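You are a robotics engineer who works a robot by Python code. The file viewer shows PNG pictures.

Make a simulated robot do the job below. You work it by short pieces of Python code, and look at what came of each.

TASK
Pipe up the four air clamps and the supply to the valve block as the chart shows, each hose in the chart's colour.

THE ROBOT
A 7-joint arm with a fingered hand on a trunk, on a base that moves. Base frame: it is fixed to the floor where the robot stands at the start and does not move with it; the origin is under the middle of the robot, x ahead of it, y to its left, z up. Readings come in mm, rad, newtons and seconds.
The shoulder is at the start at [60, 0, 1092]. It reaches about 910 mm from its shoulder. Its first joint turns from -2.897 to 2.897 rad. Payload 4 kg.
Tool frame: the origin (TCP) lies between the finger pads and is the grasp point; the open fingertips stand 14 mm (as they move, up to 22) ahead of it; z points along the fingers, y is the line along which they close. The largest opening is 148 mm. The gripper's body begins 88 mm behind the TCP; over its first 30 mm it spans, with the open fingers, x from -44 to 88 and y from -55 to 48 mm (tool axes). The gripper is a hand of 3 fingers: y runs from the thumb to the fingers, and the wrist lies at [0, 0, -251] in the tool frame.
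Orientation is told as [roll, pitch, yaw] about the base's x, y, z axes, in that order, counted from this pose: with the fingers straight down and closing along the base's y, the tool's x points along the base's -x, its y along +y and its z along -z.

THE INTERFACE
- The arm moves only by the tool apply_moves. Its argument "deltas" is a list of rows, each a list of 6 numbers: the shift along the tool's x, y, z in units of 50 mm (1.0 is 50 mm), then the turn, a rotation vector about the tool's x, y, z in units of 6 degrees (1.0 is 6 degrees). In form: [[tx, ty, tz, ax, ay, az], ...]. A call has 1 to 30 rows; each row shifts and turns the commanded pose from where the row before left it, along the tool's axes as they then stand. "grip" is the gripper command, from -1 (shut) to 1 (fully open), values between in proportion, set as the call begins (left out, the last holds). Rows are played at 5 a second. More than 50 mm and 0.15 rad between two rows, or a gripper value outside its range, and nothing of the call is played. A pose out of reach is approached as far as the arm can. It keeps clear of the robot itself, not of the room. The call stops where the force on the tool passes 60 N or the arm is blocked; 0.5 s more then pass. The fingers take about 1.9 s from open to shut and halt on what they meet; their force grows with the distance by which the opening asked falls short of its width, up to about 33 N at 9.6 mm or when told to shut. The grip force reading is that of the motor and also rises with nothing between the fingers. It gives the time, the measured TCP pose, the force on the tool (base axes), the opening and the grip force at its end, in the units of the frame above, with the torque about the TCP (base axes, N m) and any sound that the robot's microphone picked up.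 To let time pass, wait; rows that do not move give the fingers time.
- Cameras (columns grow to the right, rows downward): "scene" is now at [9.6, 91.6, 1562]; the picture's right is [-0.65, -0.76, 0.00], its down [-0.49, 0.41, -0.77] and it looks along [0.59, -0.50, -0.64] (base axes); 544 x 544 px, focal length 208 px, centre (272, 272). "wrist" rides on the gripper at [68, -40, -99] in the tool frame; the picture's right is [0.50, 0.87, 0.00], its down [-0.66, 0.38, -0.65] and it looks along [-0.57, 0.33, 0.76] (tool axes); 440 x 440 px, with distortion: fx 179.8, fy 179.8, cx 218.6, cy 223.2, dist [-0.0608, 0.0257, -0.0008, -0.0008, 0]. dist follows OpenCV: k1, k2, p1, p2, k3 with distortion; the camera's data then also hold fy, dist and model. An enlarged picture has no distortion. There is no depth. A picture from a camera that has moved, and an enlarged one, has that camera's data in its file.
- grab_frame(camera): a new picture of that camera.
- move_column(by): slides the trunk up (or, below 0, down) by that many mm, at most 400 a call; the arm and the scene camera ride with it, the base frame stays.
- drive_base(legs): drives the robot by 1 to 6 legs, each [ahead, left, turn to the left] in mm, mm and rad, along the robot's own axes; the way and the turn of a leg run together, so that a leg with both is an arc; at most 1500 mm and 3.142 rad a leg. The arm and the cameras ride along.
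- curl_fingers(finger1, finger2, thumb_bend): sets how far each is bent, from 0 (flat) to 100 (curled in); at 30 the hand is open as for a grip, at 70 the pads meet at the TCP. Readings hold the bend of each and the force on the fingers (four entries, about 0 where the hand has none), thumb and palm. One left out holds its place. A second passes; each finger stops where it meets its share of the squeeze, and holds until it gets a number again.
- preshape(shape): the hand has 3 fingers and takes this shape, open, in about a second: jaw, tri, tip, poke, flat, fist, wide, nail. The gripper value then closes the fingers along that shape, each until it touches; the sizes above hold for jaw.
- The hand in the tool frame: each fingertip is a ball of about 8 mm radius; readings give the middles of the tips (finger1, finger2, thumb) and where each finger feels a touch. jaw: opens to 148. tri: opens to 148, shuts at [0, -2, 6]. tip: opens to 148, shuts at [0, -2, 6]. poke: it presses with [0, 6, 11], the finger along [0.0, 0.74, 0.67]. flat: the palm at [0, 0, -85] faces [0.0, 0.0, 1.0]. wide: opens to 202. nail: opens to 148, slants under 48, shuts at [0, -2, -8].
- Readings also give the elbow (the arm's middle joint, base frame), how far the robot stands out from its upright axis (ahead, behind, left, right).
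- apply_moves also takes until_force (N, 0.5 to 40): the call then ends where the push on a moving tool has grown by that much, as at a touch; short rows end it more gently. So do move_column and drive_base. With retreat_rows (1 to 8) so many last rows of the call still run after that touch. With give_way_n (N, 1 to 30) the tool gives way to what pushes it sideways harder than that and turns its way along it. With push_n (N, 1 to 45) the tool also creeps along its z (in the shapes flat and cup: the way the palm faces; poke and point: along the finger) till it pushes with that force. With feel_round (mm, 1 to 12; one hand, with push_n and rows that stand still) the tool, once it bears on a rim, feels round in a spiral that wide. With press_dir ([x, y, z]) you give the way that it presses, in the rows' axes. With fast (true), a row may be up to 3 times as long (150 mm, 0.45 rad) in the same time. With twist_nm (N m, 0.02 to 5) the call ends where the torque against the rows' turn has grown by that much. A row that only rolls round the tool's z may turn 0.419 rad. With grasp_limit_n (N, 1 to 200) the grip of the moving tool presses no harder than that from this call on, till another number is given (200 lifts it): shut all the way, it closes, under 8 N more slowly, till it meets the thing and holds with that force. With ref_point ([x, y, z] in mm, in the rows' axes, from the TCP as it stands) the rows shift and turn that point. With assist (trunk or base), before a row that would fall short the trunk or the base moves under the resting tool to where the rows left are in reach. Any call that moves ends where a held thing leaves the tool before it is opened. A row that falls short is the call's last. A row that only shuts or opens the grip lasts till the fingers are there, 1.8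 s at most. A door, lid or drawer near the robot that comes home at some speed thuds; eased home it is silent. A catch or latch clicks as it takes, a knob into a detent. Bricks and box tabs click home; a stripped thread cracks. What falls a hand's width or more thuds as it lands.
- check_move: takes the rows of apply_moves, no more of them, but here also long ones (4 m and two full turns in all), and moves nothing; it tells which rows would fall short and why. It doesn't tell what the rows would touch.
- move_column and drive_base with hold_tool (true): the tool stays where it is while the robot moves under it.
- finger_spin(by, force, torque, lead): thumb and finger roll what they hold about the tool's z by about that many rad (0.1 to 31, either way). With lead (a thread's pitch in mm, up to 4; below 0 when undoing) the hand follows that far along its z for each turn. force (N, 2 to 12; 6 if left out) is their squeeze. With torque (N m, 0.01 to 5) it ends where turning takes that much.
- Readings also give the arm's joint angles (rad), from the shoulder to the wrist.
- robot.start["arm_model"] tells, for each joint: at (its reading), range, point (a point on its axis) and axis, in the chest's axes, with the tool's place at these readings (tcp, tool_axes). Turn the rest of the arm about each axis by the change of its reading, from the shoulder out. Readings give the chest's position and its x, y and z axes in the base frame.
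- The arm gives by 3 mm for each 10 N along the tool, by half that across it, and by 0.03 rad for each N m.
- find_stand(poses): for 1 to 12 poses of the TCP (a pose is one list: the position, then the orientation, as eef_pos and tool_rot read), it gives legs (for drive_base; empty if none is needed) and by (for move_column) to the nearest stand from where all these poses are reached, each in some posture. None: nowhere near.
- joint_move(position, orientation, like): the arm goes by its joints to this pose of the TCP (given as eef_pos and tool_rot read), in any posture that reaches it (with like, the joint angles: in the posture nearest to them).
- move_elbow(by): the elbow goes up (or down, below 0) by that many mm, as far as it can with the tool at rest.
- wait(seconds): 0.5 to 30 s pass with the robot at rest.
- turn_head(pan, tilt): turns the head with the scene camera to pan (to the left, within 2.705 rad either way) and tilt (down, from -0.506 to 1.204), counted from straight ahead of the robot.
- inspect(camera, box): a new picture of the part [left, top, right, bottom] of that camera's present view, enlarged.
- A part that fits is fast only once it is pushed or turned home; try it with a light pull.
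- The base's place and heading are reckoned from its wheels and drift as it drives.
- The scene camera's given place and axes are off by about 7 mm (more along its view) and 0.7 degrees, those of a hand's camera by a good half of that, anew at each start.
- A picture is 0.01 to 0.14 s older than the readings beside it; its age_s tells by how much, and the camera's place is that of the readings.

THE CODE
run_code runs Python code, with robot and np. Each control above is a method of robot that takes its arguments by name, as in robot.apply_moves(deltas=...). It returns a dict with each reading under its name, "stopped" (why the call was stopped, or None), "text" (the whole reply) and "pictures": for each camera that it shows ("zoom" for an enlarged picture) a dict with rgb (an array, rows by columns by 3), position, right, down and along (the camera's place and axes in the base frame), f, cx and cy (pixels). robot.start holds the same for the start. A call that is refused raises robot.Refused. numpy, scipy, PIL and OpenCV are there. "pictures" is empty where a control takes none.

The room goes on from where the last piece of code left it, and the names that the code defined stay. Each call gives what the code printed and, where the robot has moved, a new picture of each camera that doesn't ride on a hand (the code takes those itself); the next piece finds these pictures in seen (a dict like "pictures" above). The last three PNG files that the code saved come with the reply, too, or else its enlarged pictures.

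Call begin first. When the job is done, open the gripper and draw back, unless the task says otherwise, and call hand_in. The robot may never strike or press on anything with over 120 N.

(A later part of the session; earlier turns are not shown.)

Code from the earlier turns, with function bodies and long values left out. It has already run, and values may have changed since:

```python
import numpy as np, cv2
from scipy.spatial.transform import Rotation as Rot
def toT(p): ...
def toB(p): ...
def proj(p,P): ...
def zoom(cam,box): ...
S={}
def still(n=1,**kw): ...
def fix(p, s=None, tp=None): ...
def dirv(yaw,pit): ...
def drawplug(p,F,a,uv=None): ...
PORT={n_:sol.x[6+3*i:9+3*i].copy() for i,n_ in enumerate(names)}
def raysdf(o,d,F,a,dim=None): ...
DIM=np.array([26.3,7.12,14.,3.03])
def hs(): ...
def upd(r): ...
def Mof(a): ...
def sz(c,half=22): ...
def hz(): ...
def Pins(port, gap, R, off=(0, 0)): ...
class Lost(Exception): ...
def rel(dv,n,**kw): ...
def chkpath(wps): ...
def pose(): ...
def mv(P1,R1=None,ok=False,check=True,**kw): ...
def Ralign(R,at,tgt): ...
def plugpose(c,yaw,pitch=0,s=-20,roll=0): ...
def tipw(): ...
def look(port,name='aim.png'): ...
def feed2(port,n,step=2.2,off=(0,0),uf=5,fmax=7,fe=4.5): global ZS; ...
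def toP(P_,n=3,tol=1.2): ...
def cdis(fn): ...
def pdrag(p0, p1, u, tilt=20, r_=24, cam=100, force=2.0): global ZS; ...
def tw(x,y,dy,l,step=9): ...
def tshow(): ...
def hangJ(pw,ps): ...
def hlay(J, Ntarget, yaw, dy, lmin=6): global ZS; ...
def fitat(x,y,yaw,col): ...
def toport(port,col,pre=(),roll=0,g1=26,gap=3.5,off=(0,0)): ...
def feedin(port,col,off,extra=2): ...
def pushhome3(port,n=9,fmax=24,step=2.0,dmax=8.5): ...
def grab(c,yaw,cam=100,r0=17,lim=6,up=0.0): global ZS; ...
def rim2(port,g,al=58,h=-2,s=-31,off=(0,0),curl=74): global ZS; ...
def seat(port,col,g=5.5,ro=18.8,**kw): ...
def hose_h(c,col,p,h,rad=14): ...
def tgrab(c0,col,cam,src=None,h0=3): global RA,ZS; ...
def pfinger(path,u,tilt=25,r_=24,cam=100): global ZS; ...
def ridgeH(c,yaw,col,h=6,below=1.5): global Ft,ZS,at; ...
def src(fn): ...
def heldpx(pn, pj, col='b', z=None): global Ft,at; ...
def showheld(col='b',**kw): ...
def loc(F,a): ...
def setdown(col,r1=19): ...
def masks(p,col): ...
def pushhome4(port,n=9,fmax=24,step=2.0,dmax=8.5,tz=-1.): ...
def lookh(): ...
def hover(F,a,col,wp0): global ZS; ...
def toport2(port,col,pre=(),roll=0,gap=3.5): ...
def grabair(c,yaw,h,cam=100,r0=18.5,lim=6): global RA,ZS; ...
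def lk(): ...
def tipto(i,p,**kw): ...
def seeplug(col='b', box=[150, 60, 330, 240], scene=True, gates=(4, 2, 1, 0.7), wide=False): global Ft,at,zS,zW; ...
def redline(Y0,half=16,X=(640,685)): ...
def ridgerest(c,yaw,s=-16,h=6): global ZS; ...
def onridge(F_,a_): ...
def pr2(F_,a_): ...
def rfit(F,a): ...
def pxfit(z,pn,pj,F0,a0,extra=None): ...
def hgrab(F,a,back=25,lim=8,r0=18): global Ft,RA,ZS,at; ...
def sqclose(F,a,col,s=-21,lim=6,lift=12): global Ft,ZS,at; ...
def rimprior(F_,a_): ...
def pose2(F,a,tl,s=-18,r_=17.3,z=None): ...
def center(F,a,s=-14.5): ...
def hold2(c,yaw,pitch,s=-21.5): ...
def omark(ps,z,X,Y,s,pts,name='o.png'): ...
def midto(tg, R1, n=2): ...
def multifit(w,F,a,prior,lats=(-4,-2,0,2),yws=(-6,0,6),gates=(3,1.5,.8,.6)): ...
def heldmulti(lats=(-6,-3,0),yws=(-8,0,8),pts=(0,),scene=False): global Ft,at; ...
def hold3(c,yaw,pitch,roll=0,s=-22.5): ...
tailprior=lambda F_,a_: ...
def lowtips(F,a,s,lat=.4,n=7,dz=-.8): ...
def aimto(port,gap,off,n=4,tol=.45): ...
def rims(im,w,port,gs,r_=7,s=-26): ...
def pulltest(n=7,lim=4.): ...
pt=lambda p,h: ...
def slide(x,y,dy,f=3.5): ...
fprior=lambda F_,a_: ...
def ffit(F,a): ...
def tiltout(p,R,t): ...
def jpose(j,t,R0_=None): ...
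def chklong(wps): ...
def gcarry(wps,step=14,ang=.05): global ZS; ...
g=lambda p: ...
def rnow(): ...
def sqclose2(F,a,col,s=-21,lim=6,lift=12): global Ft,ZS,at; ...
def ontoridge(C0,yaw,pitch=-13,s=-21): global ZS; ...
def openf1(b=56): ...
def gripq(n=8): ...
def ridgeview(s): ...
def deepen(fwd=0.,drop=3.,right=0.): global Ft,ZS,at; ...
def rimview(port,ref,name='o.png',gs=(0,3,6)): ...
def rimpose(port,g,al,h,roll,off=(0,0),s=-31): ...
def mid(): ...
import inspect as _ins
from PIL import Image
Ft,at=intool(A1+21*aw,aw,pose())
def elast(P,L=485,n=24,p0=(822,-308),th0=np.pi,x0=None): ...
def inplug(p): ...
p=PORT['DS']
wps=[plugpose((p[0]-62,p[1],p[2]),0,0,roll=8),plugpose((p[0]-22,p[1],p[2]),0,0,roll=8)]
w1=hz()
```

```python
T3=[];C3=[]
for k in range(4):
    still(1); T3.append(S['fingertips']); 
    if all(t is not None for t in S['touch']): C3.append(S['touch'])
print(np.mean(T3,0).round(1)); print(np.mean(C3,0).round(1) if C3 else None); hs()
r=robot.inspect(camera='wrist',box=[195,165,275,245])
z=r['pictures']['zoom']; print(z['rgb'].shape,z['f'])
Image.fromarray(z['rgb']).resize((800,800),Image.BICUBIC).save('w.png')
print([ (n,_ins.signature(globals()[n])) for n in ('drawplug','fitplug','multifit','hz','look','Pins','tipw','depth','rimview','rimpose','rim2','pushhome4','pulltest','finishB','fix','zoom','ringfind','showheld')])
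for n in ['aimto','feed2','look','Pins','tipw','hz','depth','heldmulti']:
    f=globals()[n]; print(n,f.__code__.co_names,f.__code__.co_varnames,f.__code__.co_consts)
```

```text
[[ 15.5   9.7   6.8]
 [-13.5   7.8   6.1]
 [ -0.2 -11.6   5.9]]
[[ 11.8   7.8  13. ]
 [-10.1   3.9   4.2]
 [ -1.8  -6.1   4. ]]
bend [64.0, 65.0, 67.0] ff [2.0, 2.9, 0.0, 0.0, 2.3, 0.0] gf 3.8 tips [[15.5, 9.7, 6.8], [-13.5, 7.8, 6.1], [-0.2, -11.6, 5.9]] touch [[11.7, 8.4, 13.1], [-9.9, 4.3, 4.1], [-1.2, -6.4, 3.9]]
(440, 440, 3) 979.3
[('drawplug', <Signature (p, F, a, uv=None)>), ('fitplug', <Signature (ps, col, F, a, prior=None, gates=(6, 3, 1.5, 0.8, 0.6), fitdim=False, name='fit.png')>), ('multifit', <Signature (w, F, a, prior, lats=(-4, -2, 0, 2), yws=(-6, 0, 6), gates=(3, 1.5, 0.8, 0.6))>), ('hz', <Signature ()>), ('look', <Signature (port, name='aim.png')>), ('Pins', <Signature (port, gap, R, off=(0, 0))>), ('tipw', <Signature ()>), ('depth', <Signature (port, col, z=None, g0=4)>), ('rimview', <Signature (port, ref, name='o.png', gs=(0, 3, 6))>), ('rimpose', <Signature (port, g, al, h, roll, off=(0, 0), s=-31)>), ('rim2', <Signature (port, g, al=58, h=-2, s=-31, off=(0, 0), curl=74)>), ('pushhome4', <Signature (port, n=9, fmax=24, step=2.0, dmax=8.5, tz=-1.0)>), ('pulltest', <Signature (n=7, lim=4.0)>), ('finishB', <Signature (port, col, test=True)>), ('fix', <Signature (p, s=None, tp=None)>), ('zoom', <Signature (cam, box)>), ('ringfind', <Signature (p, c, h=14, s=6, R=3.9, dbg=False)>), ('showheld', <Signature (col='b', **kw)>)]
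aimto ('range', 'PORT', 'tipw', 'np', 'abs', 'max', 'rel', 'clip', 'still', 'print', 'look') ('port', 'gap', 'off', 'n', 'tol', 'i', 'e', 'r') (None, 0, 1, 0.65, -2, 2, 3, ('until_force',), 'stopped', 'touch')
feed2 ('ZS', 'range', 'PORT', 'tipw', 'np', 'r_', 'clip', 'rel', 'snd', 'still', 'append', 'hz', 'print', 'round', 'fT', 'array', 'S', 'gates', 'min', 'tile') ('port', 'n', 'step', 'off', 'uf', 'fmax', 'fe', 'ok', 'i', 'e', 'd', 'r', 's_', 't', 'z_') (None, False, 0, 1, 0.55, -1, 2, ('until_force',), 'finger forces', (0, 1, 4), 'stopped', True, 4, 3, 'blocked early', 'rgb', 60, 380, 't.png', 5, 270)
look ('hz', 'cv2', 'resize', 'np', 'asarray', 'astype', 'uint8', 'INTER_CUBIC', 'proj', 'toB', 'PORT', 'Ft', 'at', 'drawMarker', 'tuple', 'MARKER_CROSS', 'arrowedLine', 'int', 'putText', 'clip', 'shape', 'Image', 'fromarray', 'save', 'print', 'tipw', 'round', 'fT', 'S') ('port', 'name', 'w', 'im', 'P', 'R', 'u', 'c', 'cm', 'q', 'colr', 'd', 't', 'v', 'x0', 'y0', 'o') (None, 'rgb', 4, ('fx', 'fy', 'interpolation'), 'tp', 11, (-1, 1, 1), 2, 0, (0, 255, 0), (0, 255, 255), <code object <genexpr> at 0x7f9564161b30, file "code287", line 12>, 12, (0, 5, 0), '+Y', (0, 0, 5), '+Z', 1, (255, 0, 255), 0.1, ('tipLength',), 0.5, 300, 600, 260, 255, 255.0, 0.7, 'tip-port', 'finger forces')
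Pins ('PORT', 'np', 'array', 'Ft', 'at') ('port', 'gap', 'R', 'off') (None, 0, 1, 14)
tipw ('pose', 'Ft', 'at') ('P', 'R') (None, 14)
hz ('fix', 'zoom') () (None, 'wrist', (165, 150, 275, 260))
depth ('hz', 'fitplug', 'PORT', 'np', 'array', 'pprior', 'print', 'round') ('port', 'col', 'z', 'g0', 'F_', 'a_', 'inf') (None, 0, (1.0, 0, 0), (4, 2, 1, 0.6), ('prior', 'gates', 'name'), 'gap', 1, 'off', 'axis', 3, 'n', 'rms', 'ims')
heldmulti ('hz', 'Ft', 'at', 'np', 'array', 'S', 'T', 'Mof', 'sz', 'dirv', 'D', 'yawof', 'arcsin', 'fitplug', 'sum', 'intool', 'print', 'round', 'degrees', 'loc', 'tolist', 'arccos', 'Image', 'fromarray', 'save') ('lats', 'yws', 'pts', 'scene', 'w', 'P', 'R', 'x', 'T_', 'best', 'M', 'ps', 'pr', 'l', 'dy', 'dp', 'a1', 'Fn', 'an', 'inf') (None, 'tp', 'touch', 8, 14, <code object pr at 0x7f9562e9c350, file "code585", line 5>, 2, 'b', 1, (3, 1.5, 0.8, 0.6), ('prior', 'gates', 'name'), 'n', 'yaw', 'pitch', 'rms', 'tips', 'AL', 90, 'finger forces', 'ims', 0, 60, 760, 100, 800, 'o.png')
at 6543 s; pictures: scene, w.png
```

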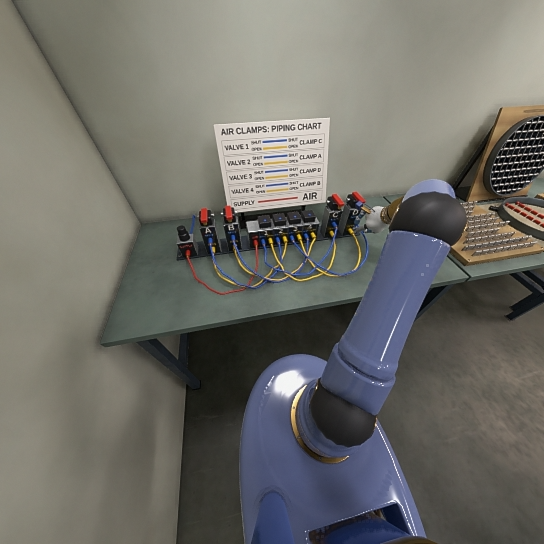

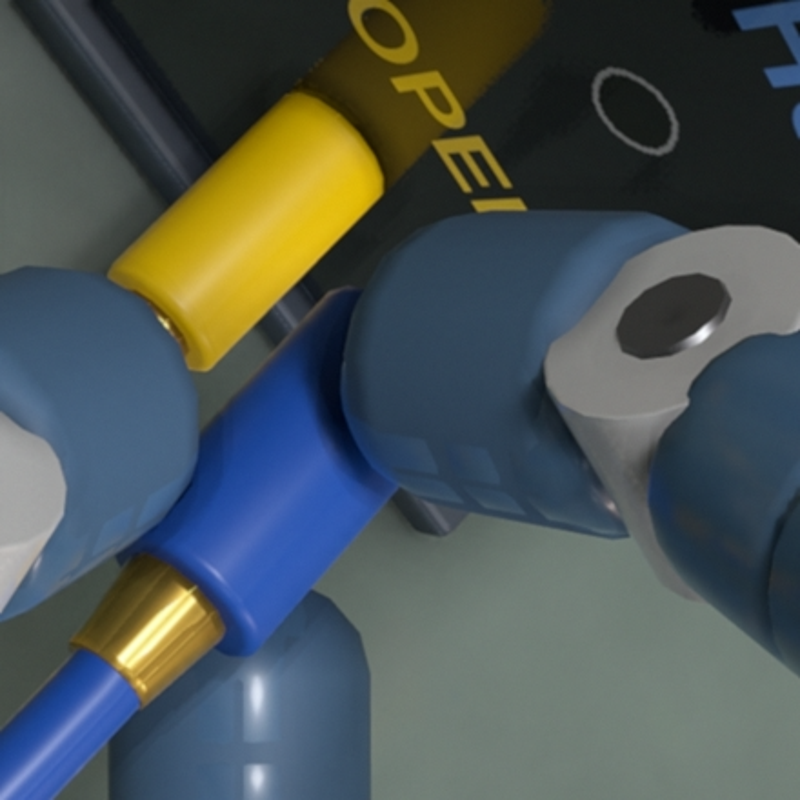

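```python
Ft_open,at_open=Ft.copy(),at.copy()
wq=hz(); Pq,Rq=pose()
print(wq['rgb'].shape,wq['f'])
# rotate the open-state fit about the pinch by pitch/yaw candidates and draw
def cand(dp,dy,F0=Ft_open,a0=at_open,s0=-24.5,dl=0,du=0,ds=0):
    M0=Mof(a0); c=F0+s0*a0
    a=M0@dirv(np.radians(dy),np.radians(dp)) if False else None
    v=np.array([np.cos(np.radians(dp))*np.cos(np.radians(dy)),np.cos(np.radians(dp))*np.sin(np.radians(dy)),np.sin(np.radians(dp))])
    a=M0@v
    return c+M0@np.array([ds,dl,du])-s0*a,a
print(Mof(at_open).round(3), Rq.round(3))
s_=sz(PORT['DS']+np.array([-20,0,0]),half=14)
Image.fromarray(s_['rgb']).resize((800,800),Image.BICUBIC).save('s.png')
Image.fromarray(wq['rgb']).save('w.png')
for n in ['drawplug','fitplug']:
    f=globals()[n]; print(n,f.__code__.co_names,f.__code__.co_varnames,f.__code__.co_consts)
```

```text
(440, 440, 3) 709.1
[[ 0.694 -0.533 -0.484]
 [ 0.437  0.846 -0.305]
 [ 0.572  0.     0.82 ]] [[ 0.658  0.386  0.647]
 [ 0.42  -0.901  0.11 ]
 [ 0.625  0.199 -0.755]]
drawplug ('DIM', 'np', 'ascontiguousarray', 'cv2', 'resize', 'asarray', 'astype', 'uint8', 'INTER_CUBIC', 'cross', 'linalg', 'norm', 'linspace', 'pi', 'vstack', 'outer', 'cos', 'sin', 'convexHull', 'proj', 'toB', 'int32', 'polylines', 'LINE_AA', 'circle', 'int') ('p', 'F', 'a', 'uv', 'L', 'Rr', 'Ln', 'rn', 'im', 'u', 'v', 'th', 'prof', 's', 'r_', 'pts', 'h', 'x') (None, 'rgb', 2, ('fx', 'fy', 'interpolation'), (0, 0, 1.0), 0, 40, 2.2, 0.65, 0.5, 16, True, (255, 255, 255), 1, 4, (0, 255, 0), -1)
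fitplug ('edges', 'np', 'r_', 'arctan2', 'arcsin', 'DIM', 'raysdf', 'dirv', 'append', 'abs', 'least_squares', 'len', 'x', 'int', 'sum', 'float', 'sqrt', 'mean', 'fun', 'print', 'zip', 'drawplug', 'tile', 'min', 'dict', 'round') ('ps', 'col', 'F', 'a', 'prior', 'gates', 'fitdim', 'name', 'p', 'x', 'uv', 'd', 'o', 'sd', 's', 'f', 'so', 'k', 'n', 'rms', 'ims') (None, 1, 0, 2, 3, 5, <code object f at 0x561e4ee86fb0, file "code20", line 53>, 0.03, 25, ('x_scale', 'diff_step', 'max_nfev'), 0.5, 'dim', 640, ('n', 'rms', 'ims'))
at 6543 s; pictures: s.png, w.png
```

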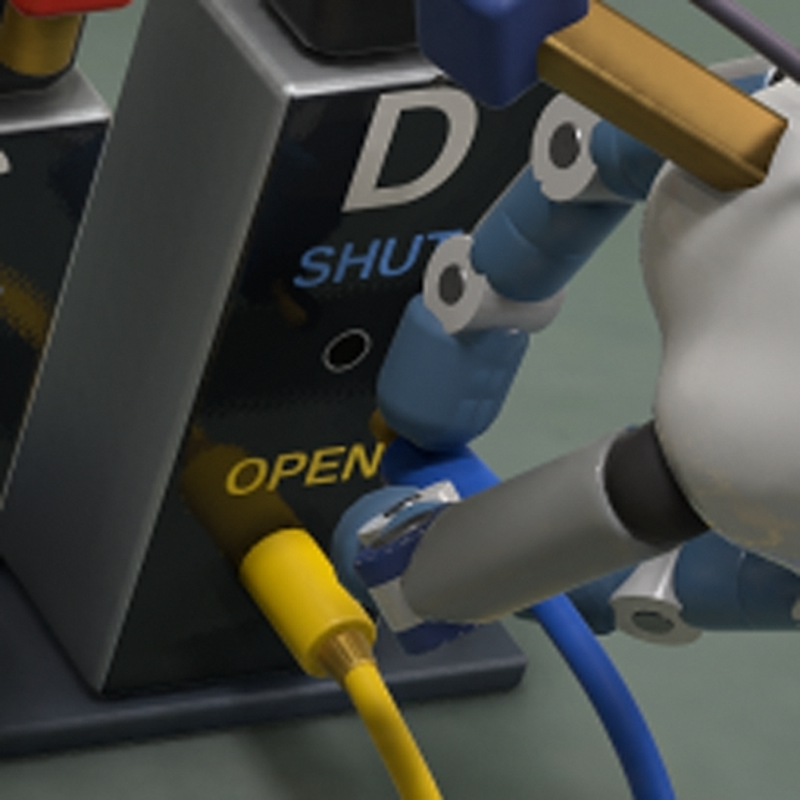

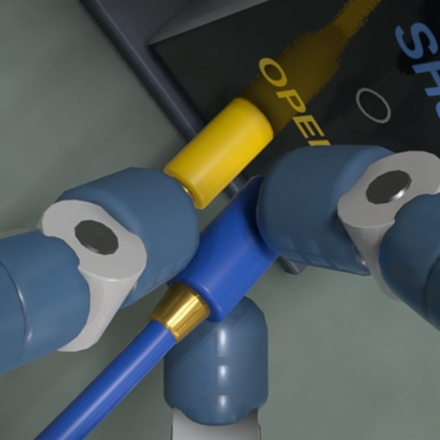

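```python
from scipy.optimize import least_squares
print(DIM)
zq=fix(zoom('wrist',(195,165,275,245)))
print(zq.keys(),zq['rgb'].shape)
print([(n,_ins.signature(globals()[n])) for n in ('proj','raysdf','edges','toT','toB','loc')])
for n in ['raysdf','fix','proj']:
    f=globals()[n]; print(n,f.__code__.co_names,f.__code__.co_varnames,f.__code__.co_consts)
P,R=pose()
ims=[]
for dp,dy in ((0,0),(-4,0),(-7,0),(-5,3)):
    F_,a_=cand(-dp,dy)   # third axis of Mof points down
    im=drawplug(zq,P+R@F_,R@a_)
    ims.append(cv2.resize(im,(600,600),interpolation=cv2.INTER_AREA))
Image.fromarray(np.vstack([np.hstack(ims[:2]),np.hstack(ims[2:])])).save('o.png')
```

```text
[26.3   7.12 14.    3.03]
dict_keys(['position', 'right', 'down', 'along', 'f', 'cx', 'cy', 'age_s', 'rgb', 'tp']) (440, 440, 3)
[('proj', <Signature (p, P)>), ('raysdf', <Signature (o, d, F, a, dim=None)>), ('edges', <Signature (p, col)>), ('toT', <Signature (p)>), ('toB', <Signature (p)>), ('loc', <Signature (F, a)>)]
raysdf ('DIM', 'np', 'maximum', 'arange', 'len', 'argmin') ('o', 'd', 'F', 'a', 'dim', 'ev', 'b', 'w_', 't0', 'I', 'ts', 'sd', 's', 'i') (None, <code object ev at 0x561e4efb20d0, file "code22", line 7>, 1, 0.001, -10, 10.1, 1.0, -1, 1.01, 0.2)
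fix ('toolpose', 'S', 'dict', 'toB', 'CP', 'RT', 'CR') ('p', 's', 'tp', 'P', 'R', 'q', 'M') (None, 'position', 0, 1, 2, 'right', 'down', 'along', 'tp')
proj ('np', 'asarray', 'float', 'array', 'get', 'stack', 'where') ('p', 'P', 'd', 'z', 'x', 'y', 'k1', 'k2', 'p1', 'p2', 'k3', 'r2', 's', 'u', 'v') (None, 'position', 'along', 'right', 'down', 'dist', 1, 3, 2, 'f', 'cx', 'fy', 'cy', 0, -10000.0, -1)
at 6543 s; pictures: o.png
```

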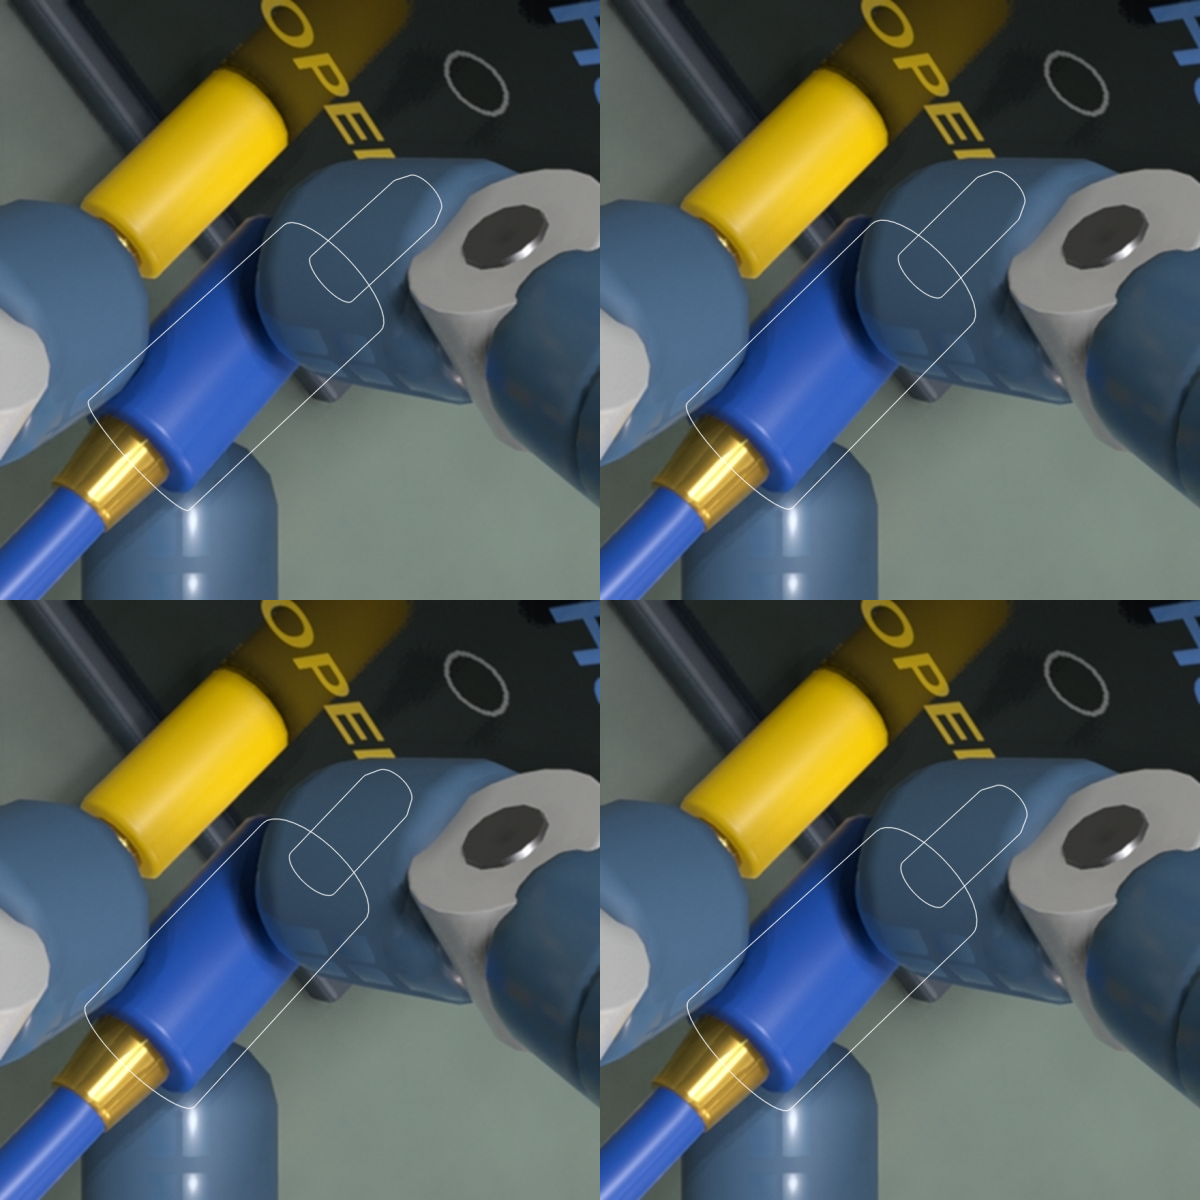

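```python
def rays(p,uv):
    uv=np.array(uv,float)
    d=p['along']+np.outer((uv[:,0]-p['cx'])/p['f'],p['right'])+np.outer((uv[:,1]-p['cy'])/p['f'],p['down'])
    o=toT(np.array(p['position']))
    dT=np.array([toT(np.array(p['position'])+x*100)-o for x in d]); dT/=np.linalg.norm(dT,axis=1)[:,None]
    return o,dT
im=zq['rgb'].astype(float)
big=cv2.resize(zq['rgb'],(800,800),interpolation=cv2.INTER_CUBIC)
pts=[(328,293),(310,314),(280,347),(250,381),(220,414),(204,432),(337,288),(348,287),(392,490),(360,526),(330,560),(300,595),(272,631),(258,649),(245,655)]
o,d=rays(zq,(np.array(pts)+.5)*.55-.5)
tips=np.mean(T3,0); tch=np.mean(C3,0)
def dist(p,F,a): v=p-F; return np.linalg.norm(v-(v@a)*a)
d_th=dist(np.array([-0.2,-11.6,5.9]),Ft_open,at_open); print('thumb dist before',d_th, dist(np.array([-14.5,9.3,5.9]),Ft_open,at_open))
def f(x,w1=1):
    F_,a_=cand(x[0],x[1],dl=x[2],du=x[3],ds=x[4])
    sd=raysdf(o,d,P+R@F_,R@a_)
    sd=sd[0] if isinstance(sd,tuple) else sd
    return np.r_[(sd+0.08)/0.15,(dist(tips[2],F_,a_)-d_th)/0.6,w1*(dist(tips[0],F_,a_)-13.6)/0.7,x[3]/1.0,x[4]/1.5,x[1]/6]
for w1 in (1,0):
    s=least_squares(f,[7,0,0,0,0],args=(w1,),diff_step=None,x_scale=[3,3,1,1,1],loss='soft_l1')
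    F_,a_=cand(s.x[0],s.x[1],dl=s.x[2],du=s.x[3],ds=s.x[4])
    print(w1,s.x.round(2),s.fun.round(1)); print('AL',np.degrees(np.arcsin(a_[2])),'tip',(P+R@(F_+14*a_)-PORT['DS']).round(1),'axis',(R@a_).round(3),[round(dist(t,F_,a_),1) for t in tips],[round(dist(t,F_,a_),1) for t in tch],((tch-F_)@a_).round(1))
    if w1==1: Fc,ac=F_,a_
im=drawplug(zq,P+R@Fc,R@ac,uv=(np.array(pts)+.5)*.55-.5); Image.fromarray(im).save('o.png')
im=drawplug(s_,P+R@Fc,R@ac); Image.fromarray(im).save('s.png')
```

```text
thumb dist before 13.095893485794736 13.42446510761773
1 [ 7.44 -0.83  0.57  2.96  0.63] [ 0.4 -0.3 -0.7 -1.5 -1.9 -2.3  0.3 -0.2 -2.1 -2.1 -2.  -1.6 -0.1  0.6 -0.1  0.1  2.7  3.   0.4 -0.1]
AL 42.328238829078614 tip [-13.1  -0.2  -4.1] axis [ 0.999 -0.004 -0.037] [np.float64(15.5), np.float64(10.5), np.float64(13.2)] [np.float64(8.3), np.float64(5.3), np.float64(7.9)] [ -4.7 -26.  -24.7]
0 [ 8.41 -0.56  0.94  3.44  0.87] [ 0.3 -0.5 -0.8 -1.5 -1.8 -2.1  0.5  0.3 -1.5 -1.7 -1.8 -1.5 -0.2  0.5  0.6  0.7  0.   3.4  0.6 -0.1]
AL 43.294407007915986 tip [-12.9  -0.6  -5.3] axis [ 0.999 -0.006 -0.054] [np.float64(16.3), np.float64(10.0), np.float64(13.5)] [np.float64(9.2), np.float64(5.0), np.float64(8.3)] [ -5.1 -26.3 -25.1]
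at 6543 s; pictures: o.png, s.png
```

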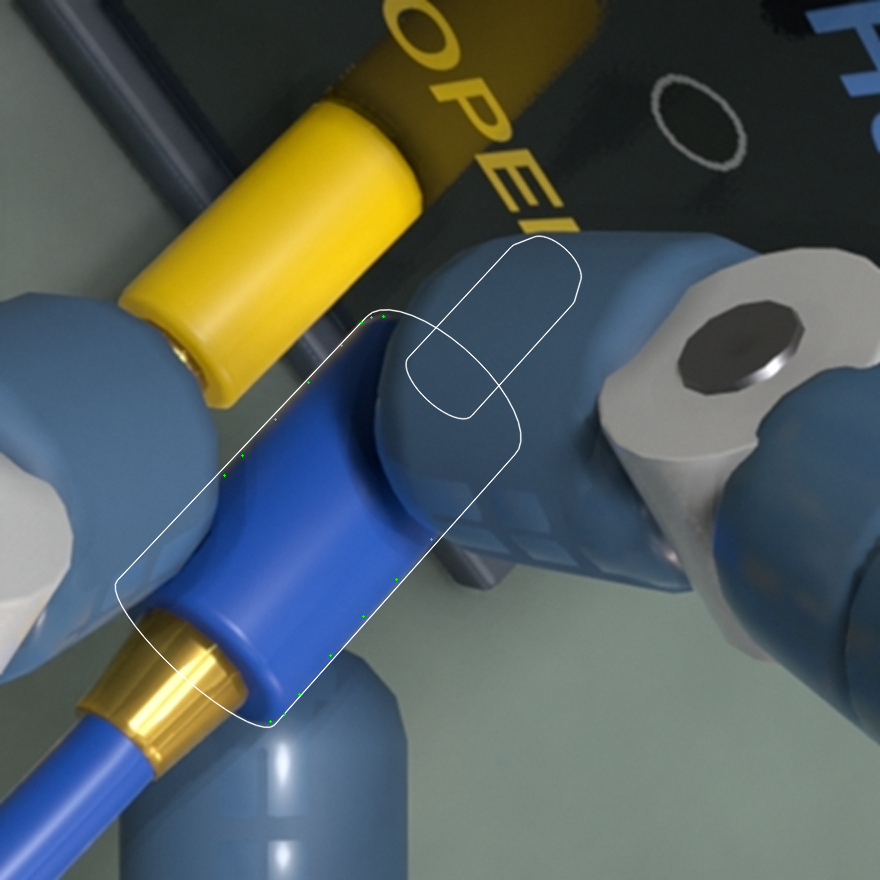

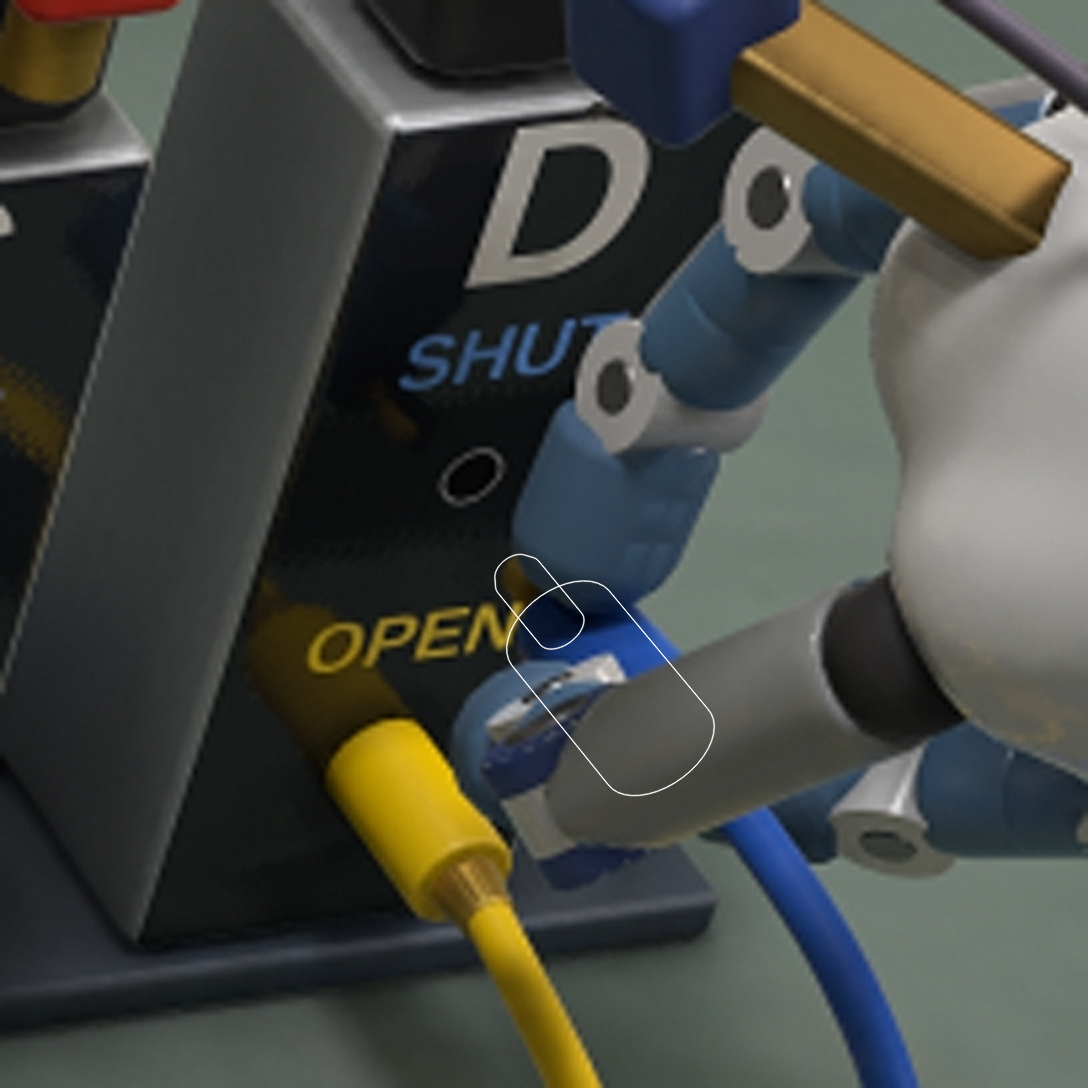

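```python
Ft,at=Fc.copy(),ac.copy(); AL=42.3
P,R=pose()
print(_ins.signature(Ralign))
ax=np.array([1,0,0.01]); ax/=np.linalg.norm(ax)
v=np.cross(R@at,ax); R1=Rot.from_rotvec(v/np.linalg.norm(v)*np.arcsin(np.linalg.norm(v))).as_matrix()@R
mv(Pins('DS',10,R1),R1,step=4,ang=.02)
hs(); print(tipw()-PORT['DS'],S['joint angles'])
aimto('DS',4,(0.0,0.0))
hs(); print(S['force'],S['joint angles'])
s_=sz(PORT['DS']+np.array([-4,0,0]),half=8)
P,R=pose()
g=np.clip(255*(s_['rgb']/255.)**0.6,0,255).astype(np.uint8)
Image.fromarray(g).resize((900,900),Image.BICUBIC).save('s.png')
for q in ([0,0,0],[0,5,0],[0,0,5],[-5,0,0]):
    print(q,((np.array(proj(s_,toB(PORT['DS']+np.array(q))))+.5)*900/s_['rgb'].shape[0]).round(1))
```

```text
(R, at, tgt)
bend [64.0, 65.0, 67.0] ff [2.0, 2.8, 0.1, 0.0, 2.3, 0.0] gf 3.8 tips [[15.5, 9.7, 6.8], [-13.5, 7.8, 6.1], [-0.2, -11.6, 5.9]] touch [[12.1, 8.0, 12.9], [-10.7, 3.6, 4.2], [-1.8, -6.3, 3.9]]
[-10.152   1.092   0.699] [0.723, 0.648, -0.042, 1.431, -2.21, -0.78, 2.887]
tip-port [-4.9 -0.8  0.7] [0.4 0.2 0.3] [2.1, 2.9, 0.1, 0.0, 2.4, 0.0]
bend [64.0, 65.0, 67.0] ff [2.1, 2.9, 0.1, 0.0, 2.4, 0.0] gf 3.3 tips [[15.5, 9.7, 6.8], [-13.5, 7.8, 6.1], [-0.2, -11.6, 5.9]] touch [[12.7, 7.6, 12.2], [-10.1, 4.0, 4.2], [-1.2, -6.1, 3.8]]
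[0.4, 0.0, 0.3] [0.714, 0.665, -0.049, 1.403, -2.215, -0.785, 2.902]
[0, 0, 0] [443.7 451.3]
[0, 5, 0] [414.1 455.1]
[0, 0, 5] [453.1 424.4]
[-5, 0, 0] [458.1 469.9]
at 6547 s; pictures: scene, aim.png, s.png
```

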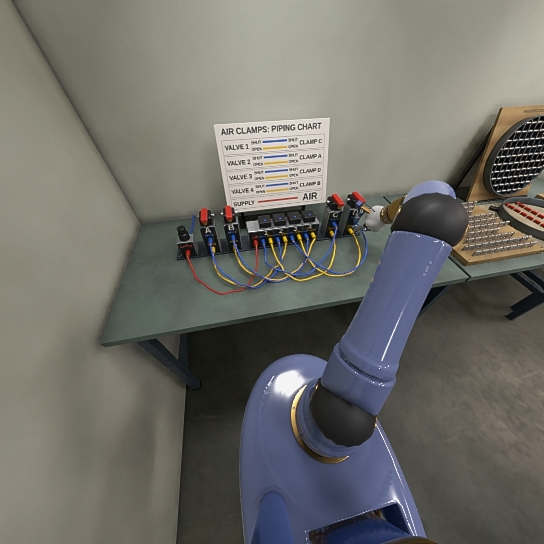

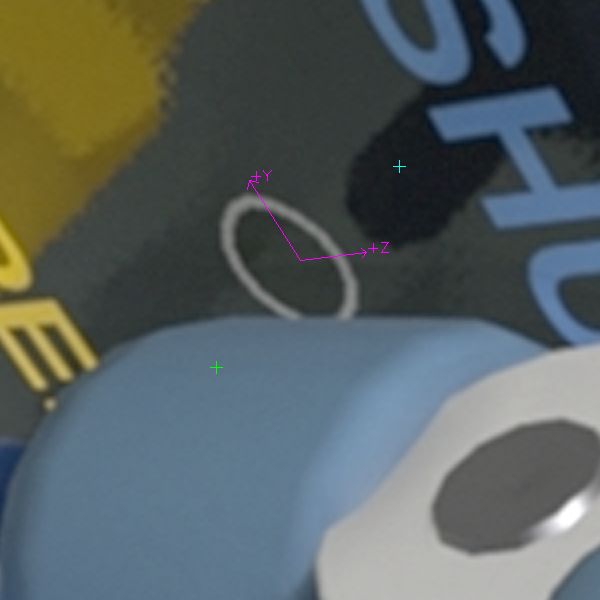

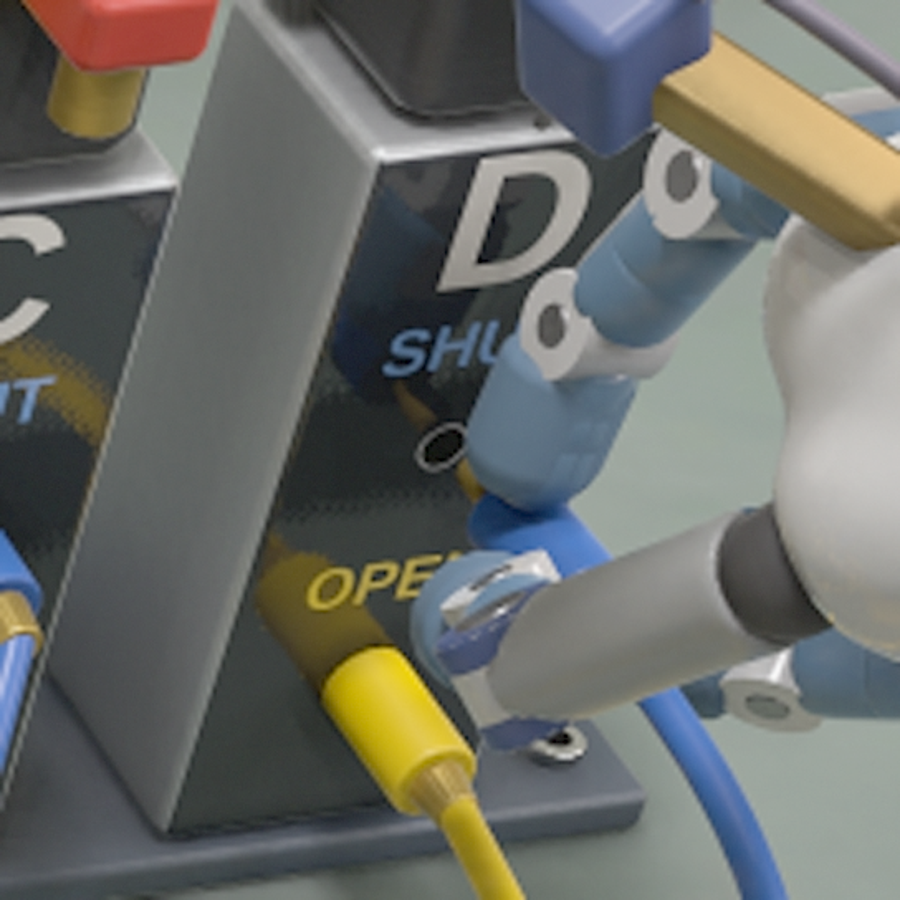

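```python
def sview(port='DS',name='s.png'):
    s_=sz(PORT[port]+np.array([-4,0,0]),half=8)
    n=s_['rgb'].shape[0]
    g=np.clip(255*(s_['rgb']/255.)**0.55,0,255).astype(np.uint8)
    c=np.array(proj(s_,toB(PORT[port]))); x,y=int(c[0]),int(c[1]); h=n//6
    Image.fromarray(g[y-h:y+h,x-h:x+h]).resize((720,720),Image.BICUBIC).save(name)
    k=720/(2*h)
    print([((np.array(proj(s_,toB(PORT[port]+np.array(q))))-[x-h,y-h]+.5)*k).round(1).tolist() for q in ([0,0,0],[0,5,0],[0,0,5],[-5,0,0])])
aimto('DS',2.5,(0.9,0.2),n=5,tol=0.35)
hs(); print(S['force'],S['joint angles'])
sview()
```

```text
tip-port [-0.9 -0.8  0.7] [-0.3  0.3  0.4] [2.0, 3.0, 0.0, 0.0, 2.3, 0.0]
bend [64.0, 65.0, 67.0] ff [2.0, 3.0, 0.0, 0.0, 2.3, 0.0] gf 3.7 tips [[15.5, 9.7, 6.8], [-13.5, 7.8, 6.1], [-0.2, -11.6, 5.9]] touch [[11.4, 7.4, 14.1], [-10.4, 3.7, 4.1], [-1.9, -6.8, 4.1]]
[-0.2, 0.4, 0.4] [0.705, 0.668, -0.052, 1.395, -2.217, -0.785, 2.911]
[[364.8, 363.1], [293.1, 372.4], [387.4, 298.0], [399.5, 408.1]]
at 6552 s; pictures: scene, aim.png, s.png
```

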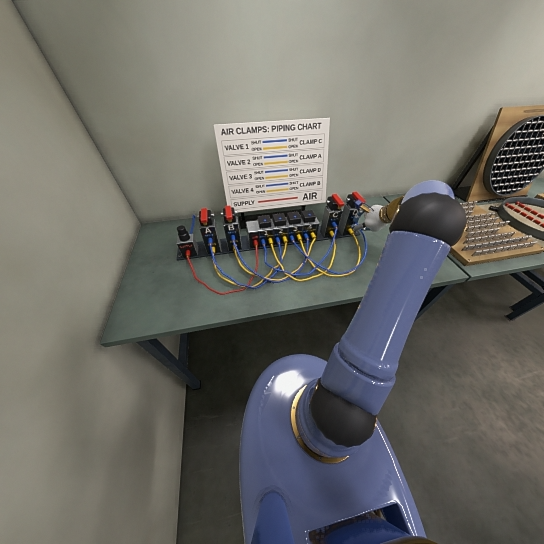

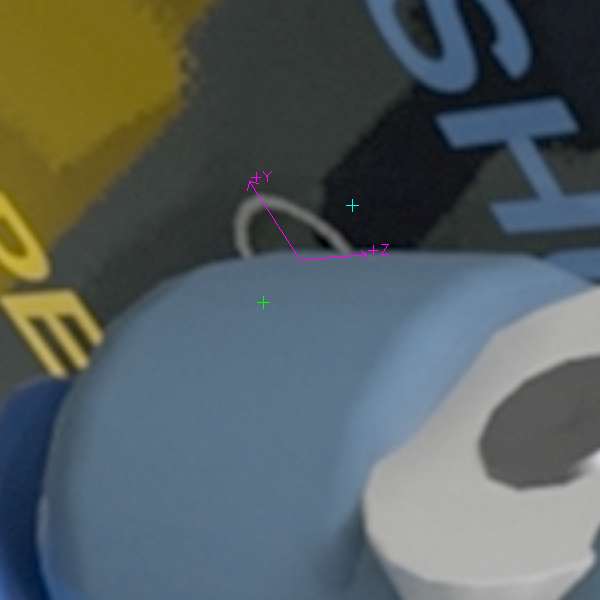

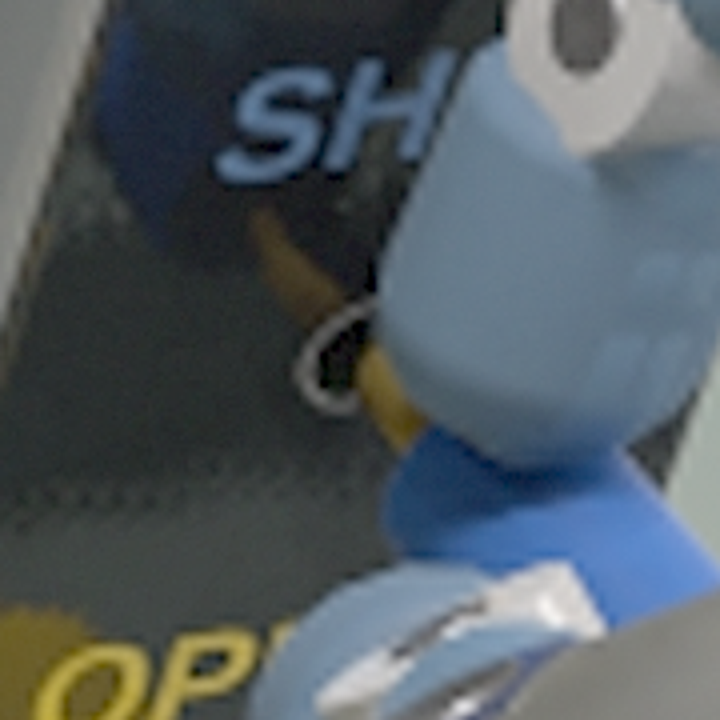

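```python
tg=np.array([-1.5,0.5,-0.3])
for k in range(4):
    e=tg-(tipw()-PORT['DS'])
    if np.abs(e[1:]).max()<0.35: break
    e[0]=min(e[0],0.0)
    rel(np.clip(e*0.8,-1.5,1.5),1); still(2)
    print((tipw()-PORT['DS']).round(2),S['force'])
look('DS'); sview()
```

```text
[-1.33  1.58 -0.28] [-0.9, 0.7, -0.2]
[-2.81  0.95 -0.78] [0.8, 0.1, 0.2]
[-2.79  0.98 -0.7 ] [1.0, -0.3, -0.3]
[-2.57  0.9   0.69] [0.3, 0.0, -0.2]
tip-port [-2.6  0.9  0.7] [ 0.3  0.1 -0.2] [2.0, 3.0, 0.0, 0.0, 2.3, 0.0]
[[364.8, 363.1], [293.1, 372.4], [387.4, 298.0], [399.5, 408.1]]
at 6556 s; pictures: scene, aim.png, s.png
```

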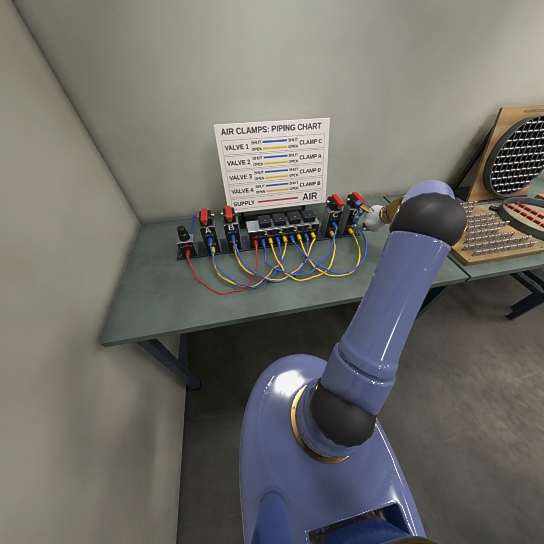

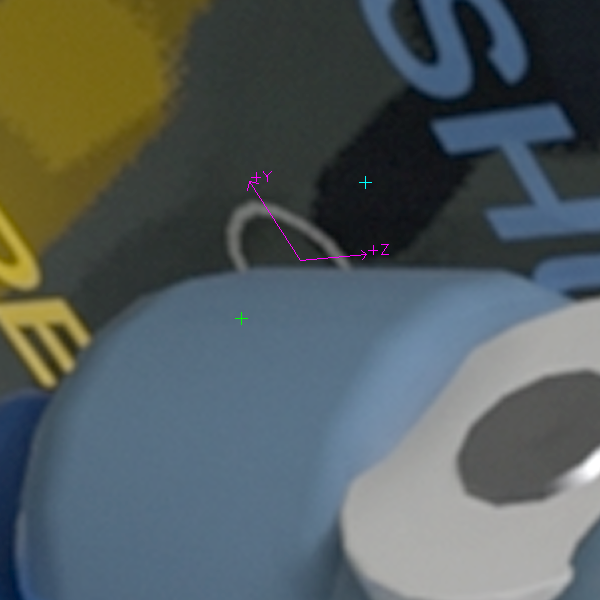

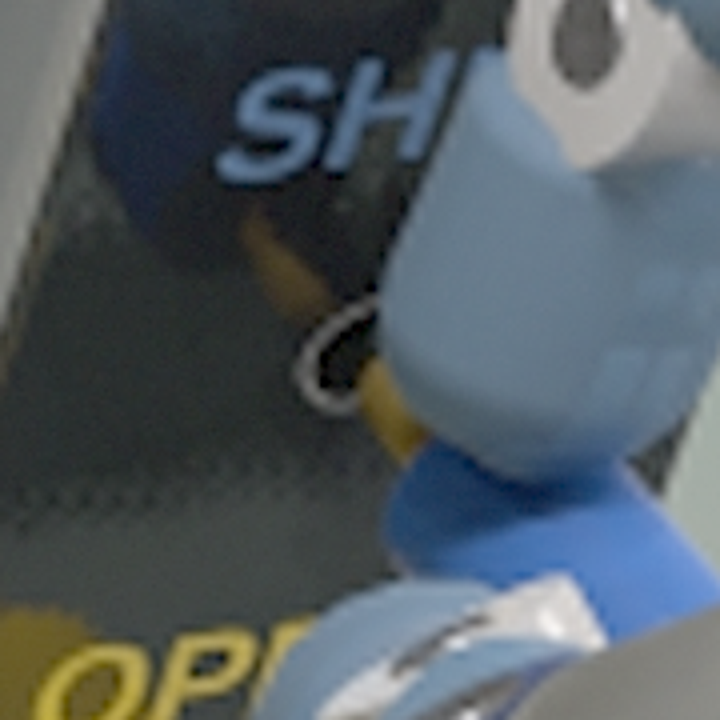

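```python
rel([0.3,0.65,-0.8],1); still(2)
print((tipw()-PORT['DS']).round(2),S['force'])
look('DS'); sview()
im_a=Image.open('aim.png').resize((600,600)); im_b=Image.open('s.png').resize((600,600))
Image.fromarray(np.hstack([np.array(im_a.convert('RGB')),np.array(im_b.convert('RGB'))])).save('o.png')
```

```text
[-1.82  1.94 -0.15] [-0.6, 0.6, -0.2]
tip-port [-1.8  1.9 -0.1] [-0.8  0.3 -0.2] [2.0, 2.8, 0.0, 0.1, 2.3, 0.0]
[[364.8, 363.1], [293.1, 372.4], [387.4, 298.0], [399.5, 408.1]]
at 6557 s; pictures: scene, aim.png, s.png, o.png
```

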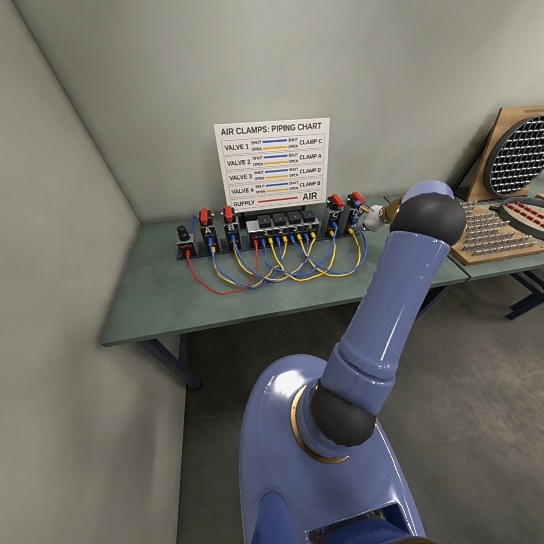

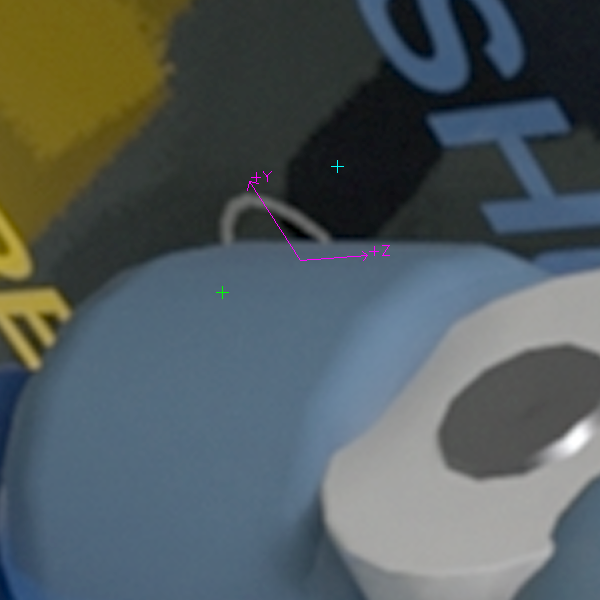

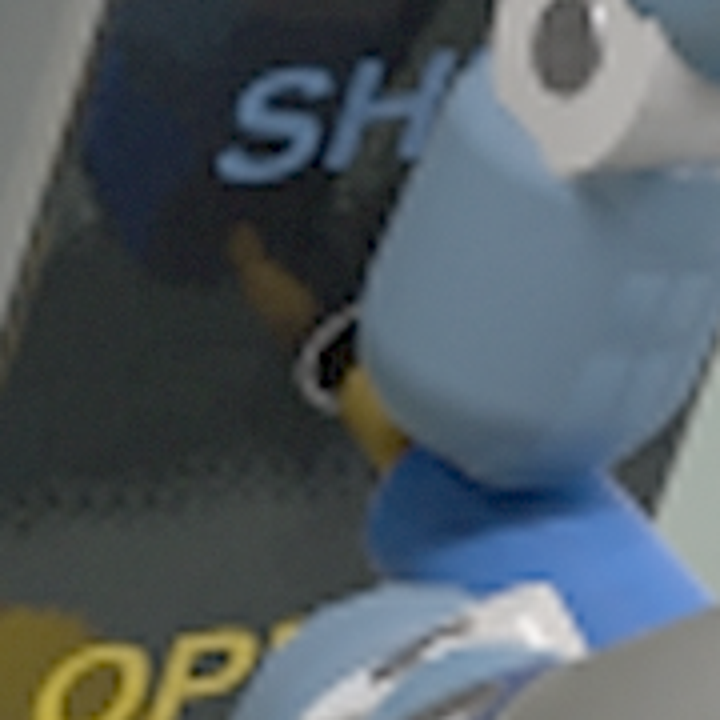

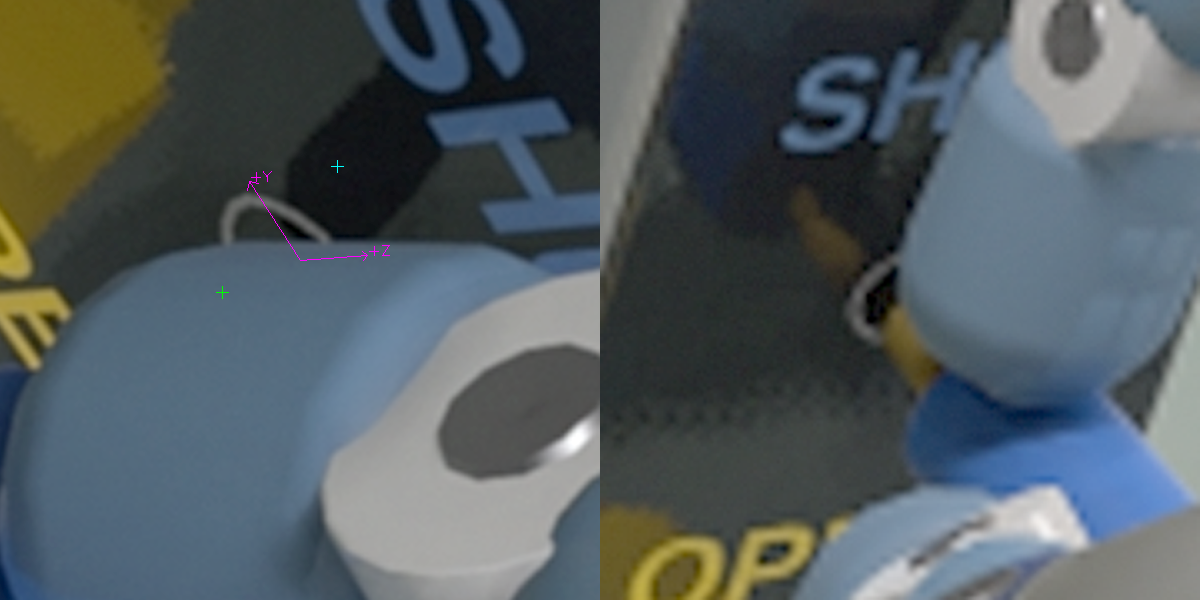

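```python
ok=feed2('DS',7,step=1.7,off=(1.5,-0.2),uf=3,fmax=5.5,fe=3.2)
print(ok); hs(); print(S['joint angles'])
sview()
```

```text
[ 0.4  1.1 -1. ] [ 1.2 -0.7  0.7] [2.  2.9 2.3] [29.1, 23.5, 26.5] False []
[2.5 0.2 1.4] [-0.5  0.4 -0.6] [2.  2.9 2.4] [29.1, 23.5, 26.5] False []
[3.5 0.8 0.6] [-0.9 -0.1  1.5] [2.7 3.  2.3] [29.1, 23.5, 26.5] False []
[ 5.4  3.1 -0.7] [-0.5 -0.5 -0.5] [2.4 3.  2.4] [30.5, 24.9, 26.5] False []
[ 5.9  1.4 -1.2] [-2.3  0.1  0.8] [2.3 2.9 2.4] [29.8, 24.9, 24.2] False []
[ 7.6  0.9 -0.4] [-3.1  0.2  0.7] [2.3 3.  2.5] [29.7, 24.9, 25.2] False []
[ 8.8  1.  -0.8] [-2.2  0.1  0.4] [2.1 2.3 1.8] [28.3, 24.9, 23.0] False []
False
bend [66.0, 65.0, 67.0] ff [2.1, 2.3, 0.0, 0.1, 1.8, 0.0] gf 3.3 tips [[13.3, 7.0, 6.0], [-15.0, 8.4, 6.0], [-0.2, -11.6, 5.9]] touch [[9.2, 6.1, 9.7], [-10.4, 3.6, 4.3], [-3.9, -7.1, 4.8]]
[0.688, 0.693, -0.063, 1.354, -2.22, -0.791, 2.934]
[[364.8, 363.1], [293.1, 372.4], [387.4, 298.0], [399.5, 408.1]]
at 6564 s; pictures: scene, t.png, s.png
```

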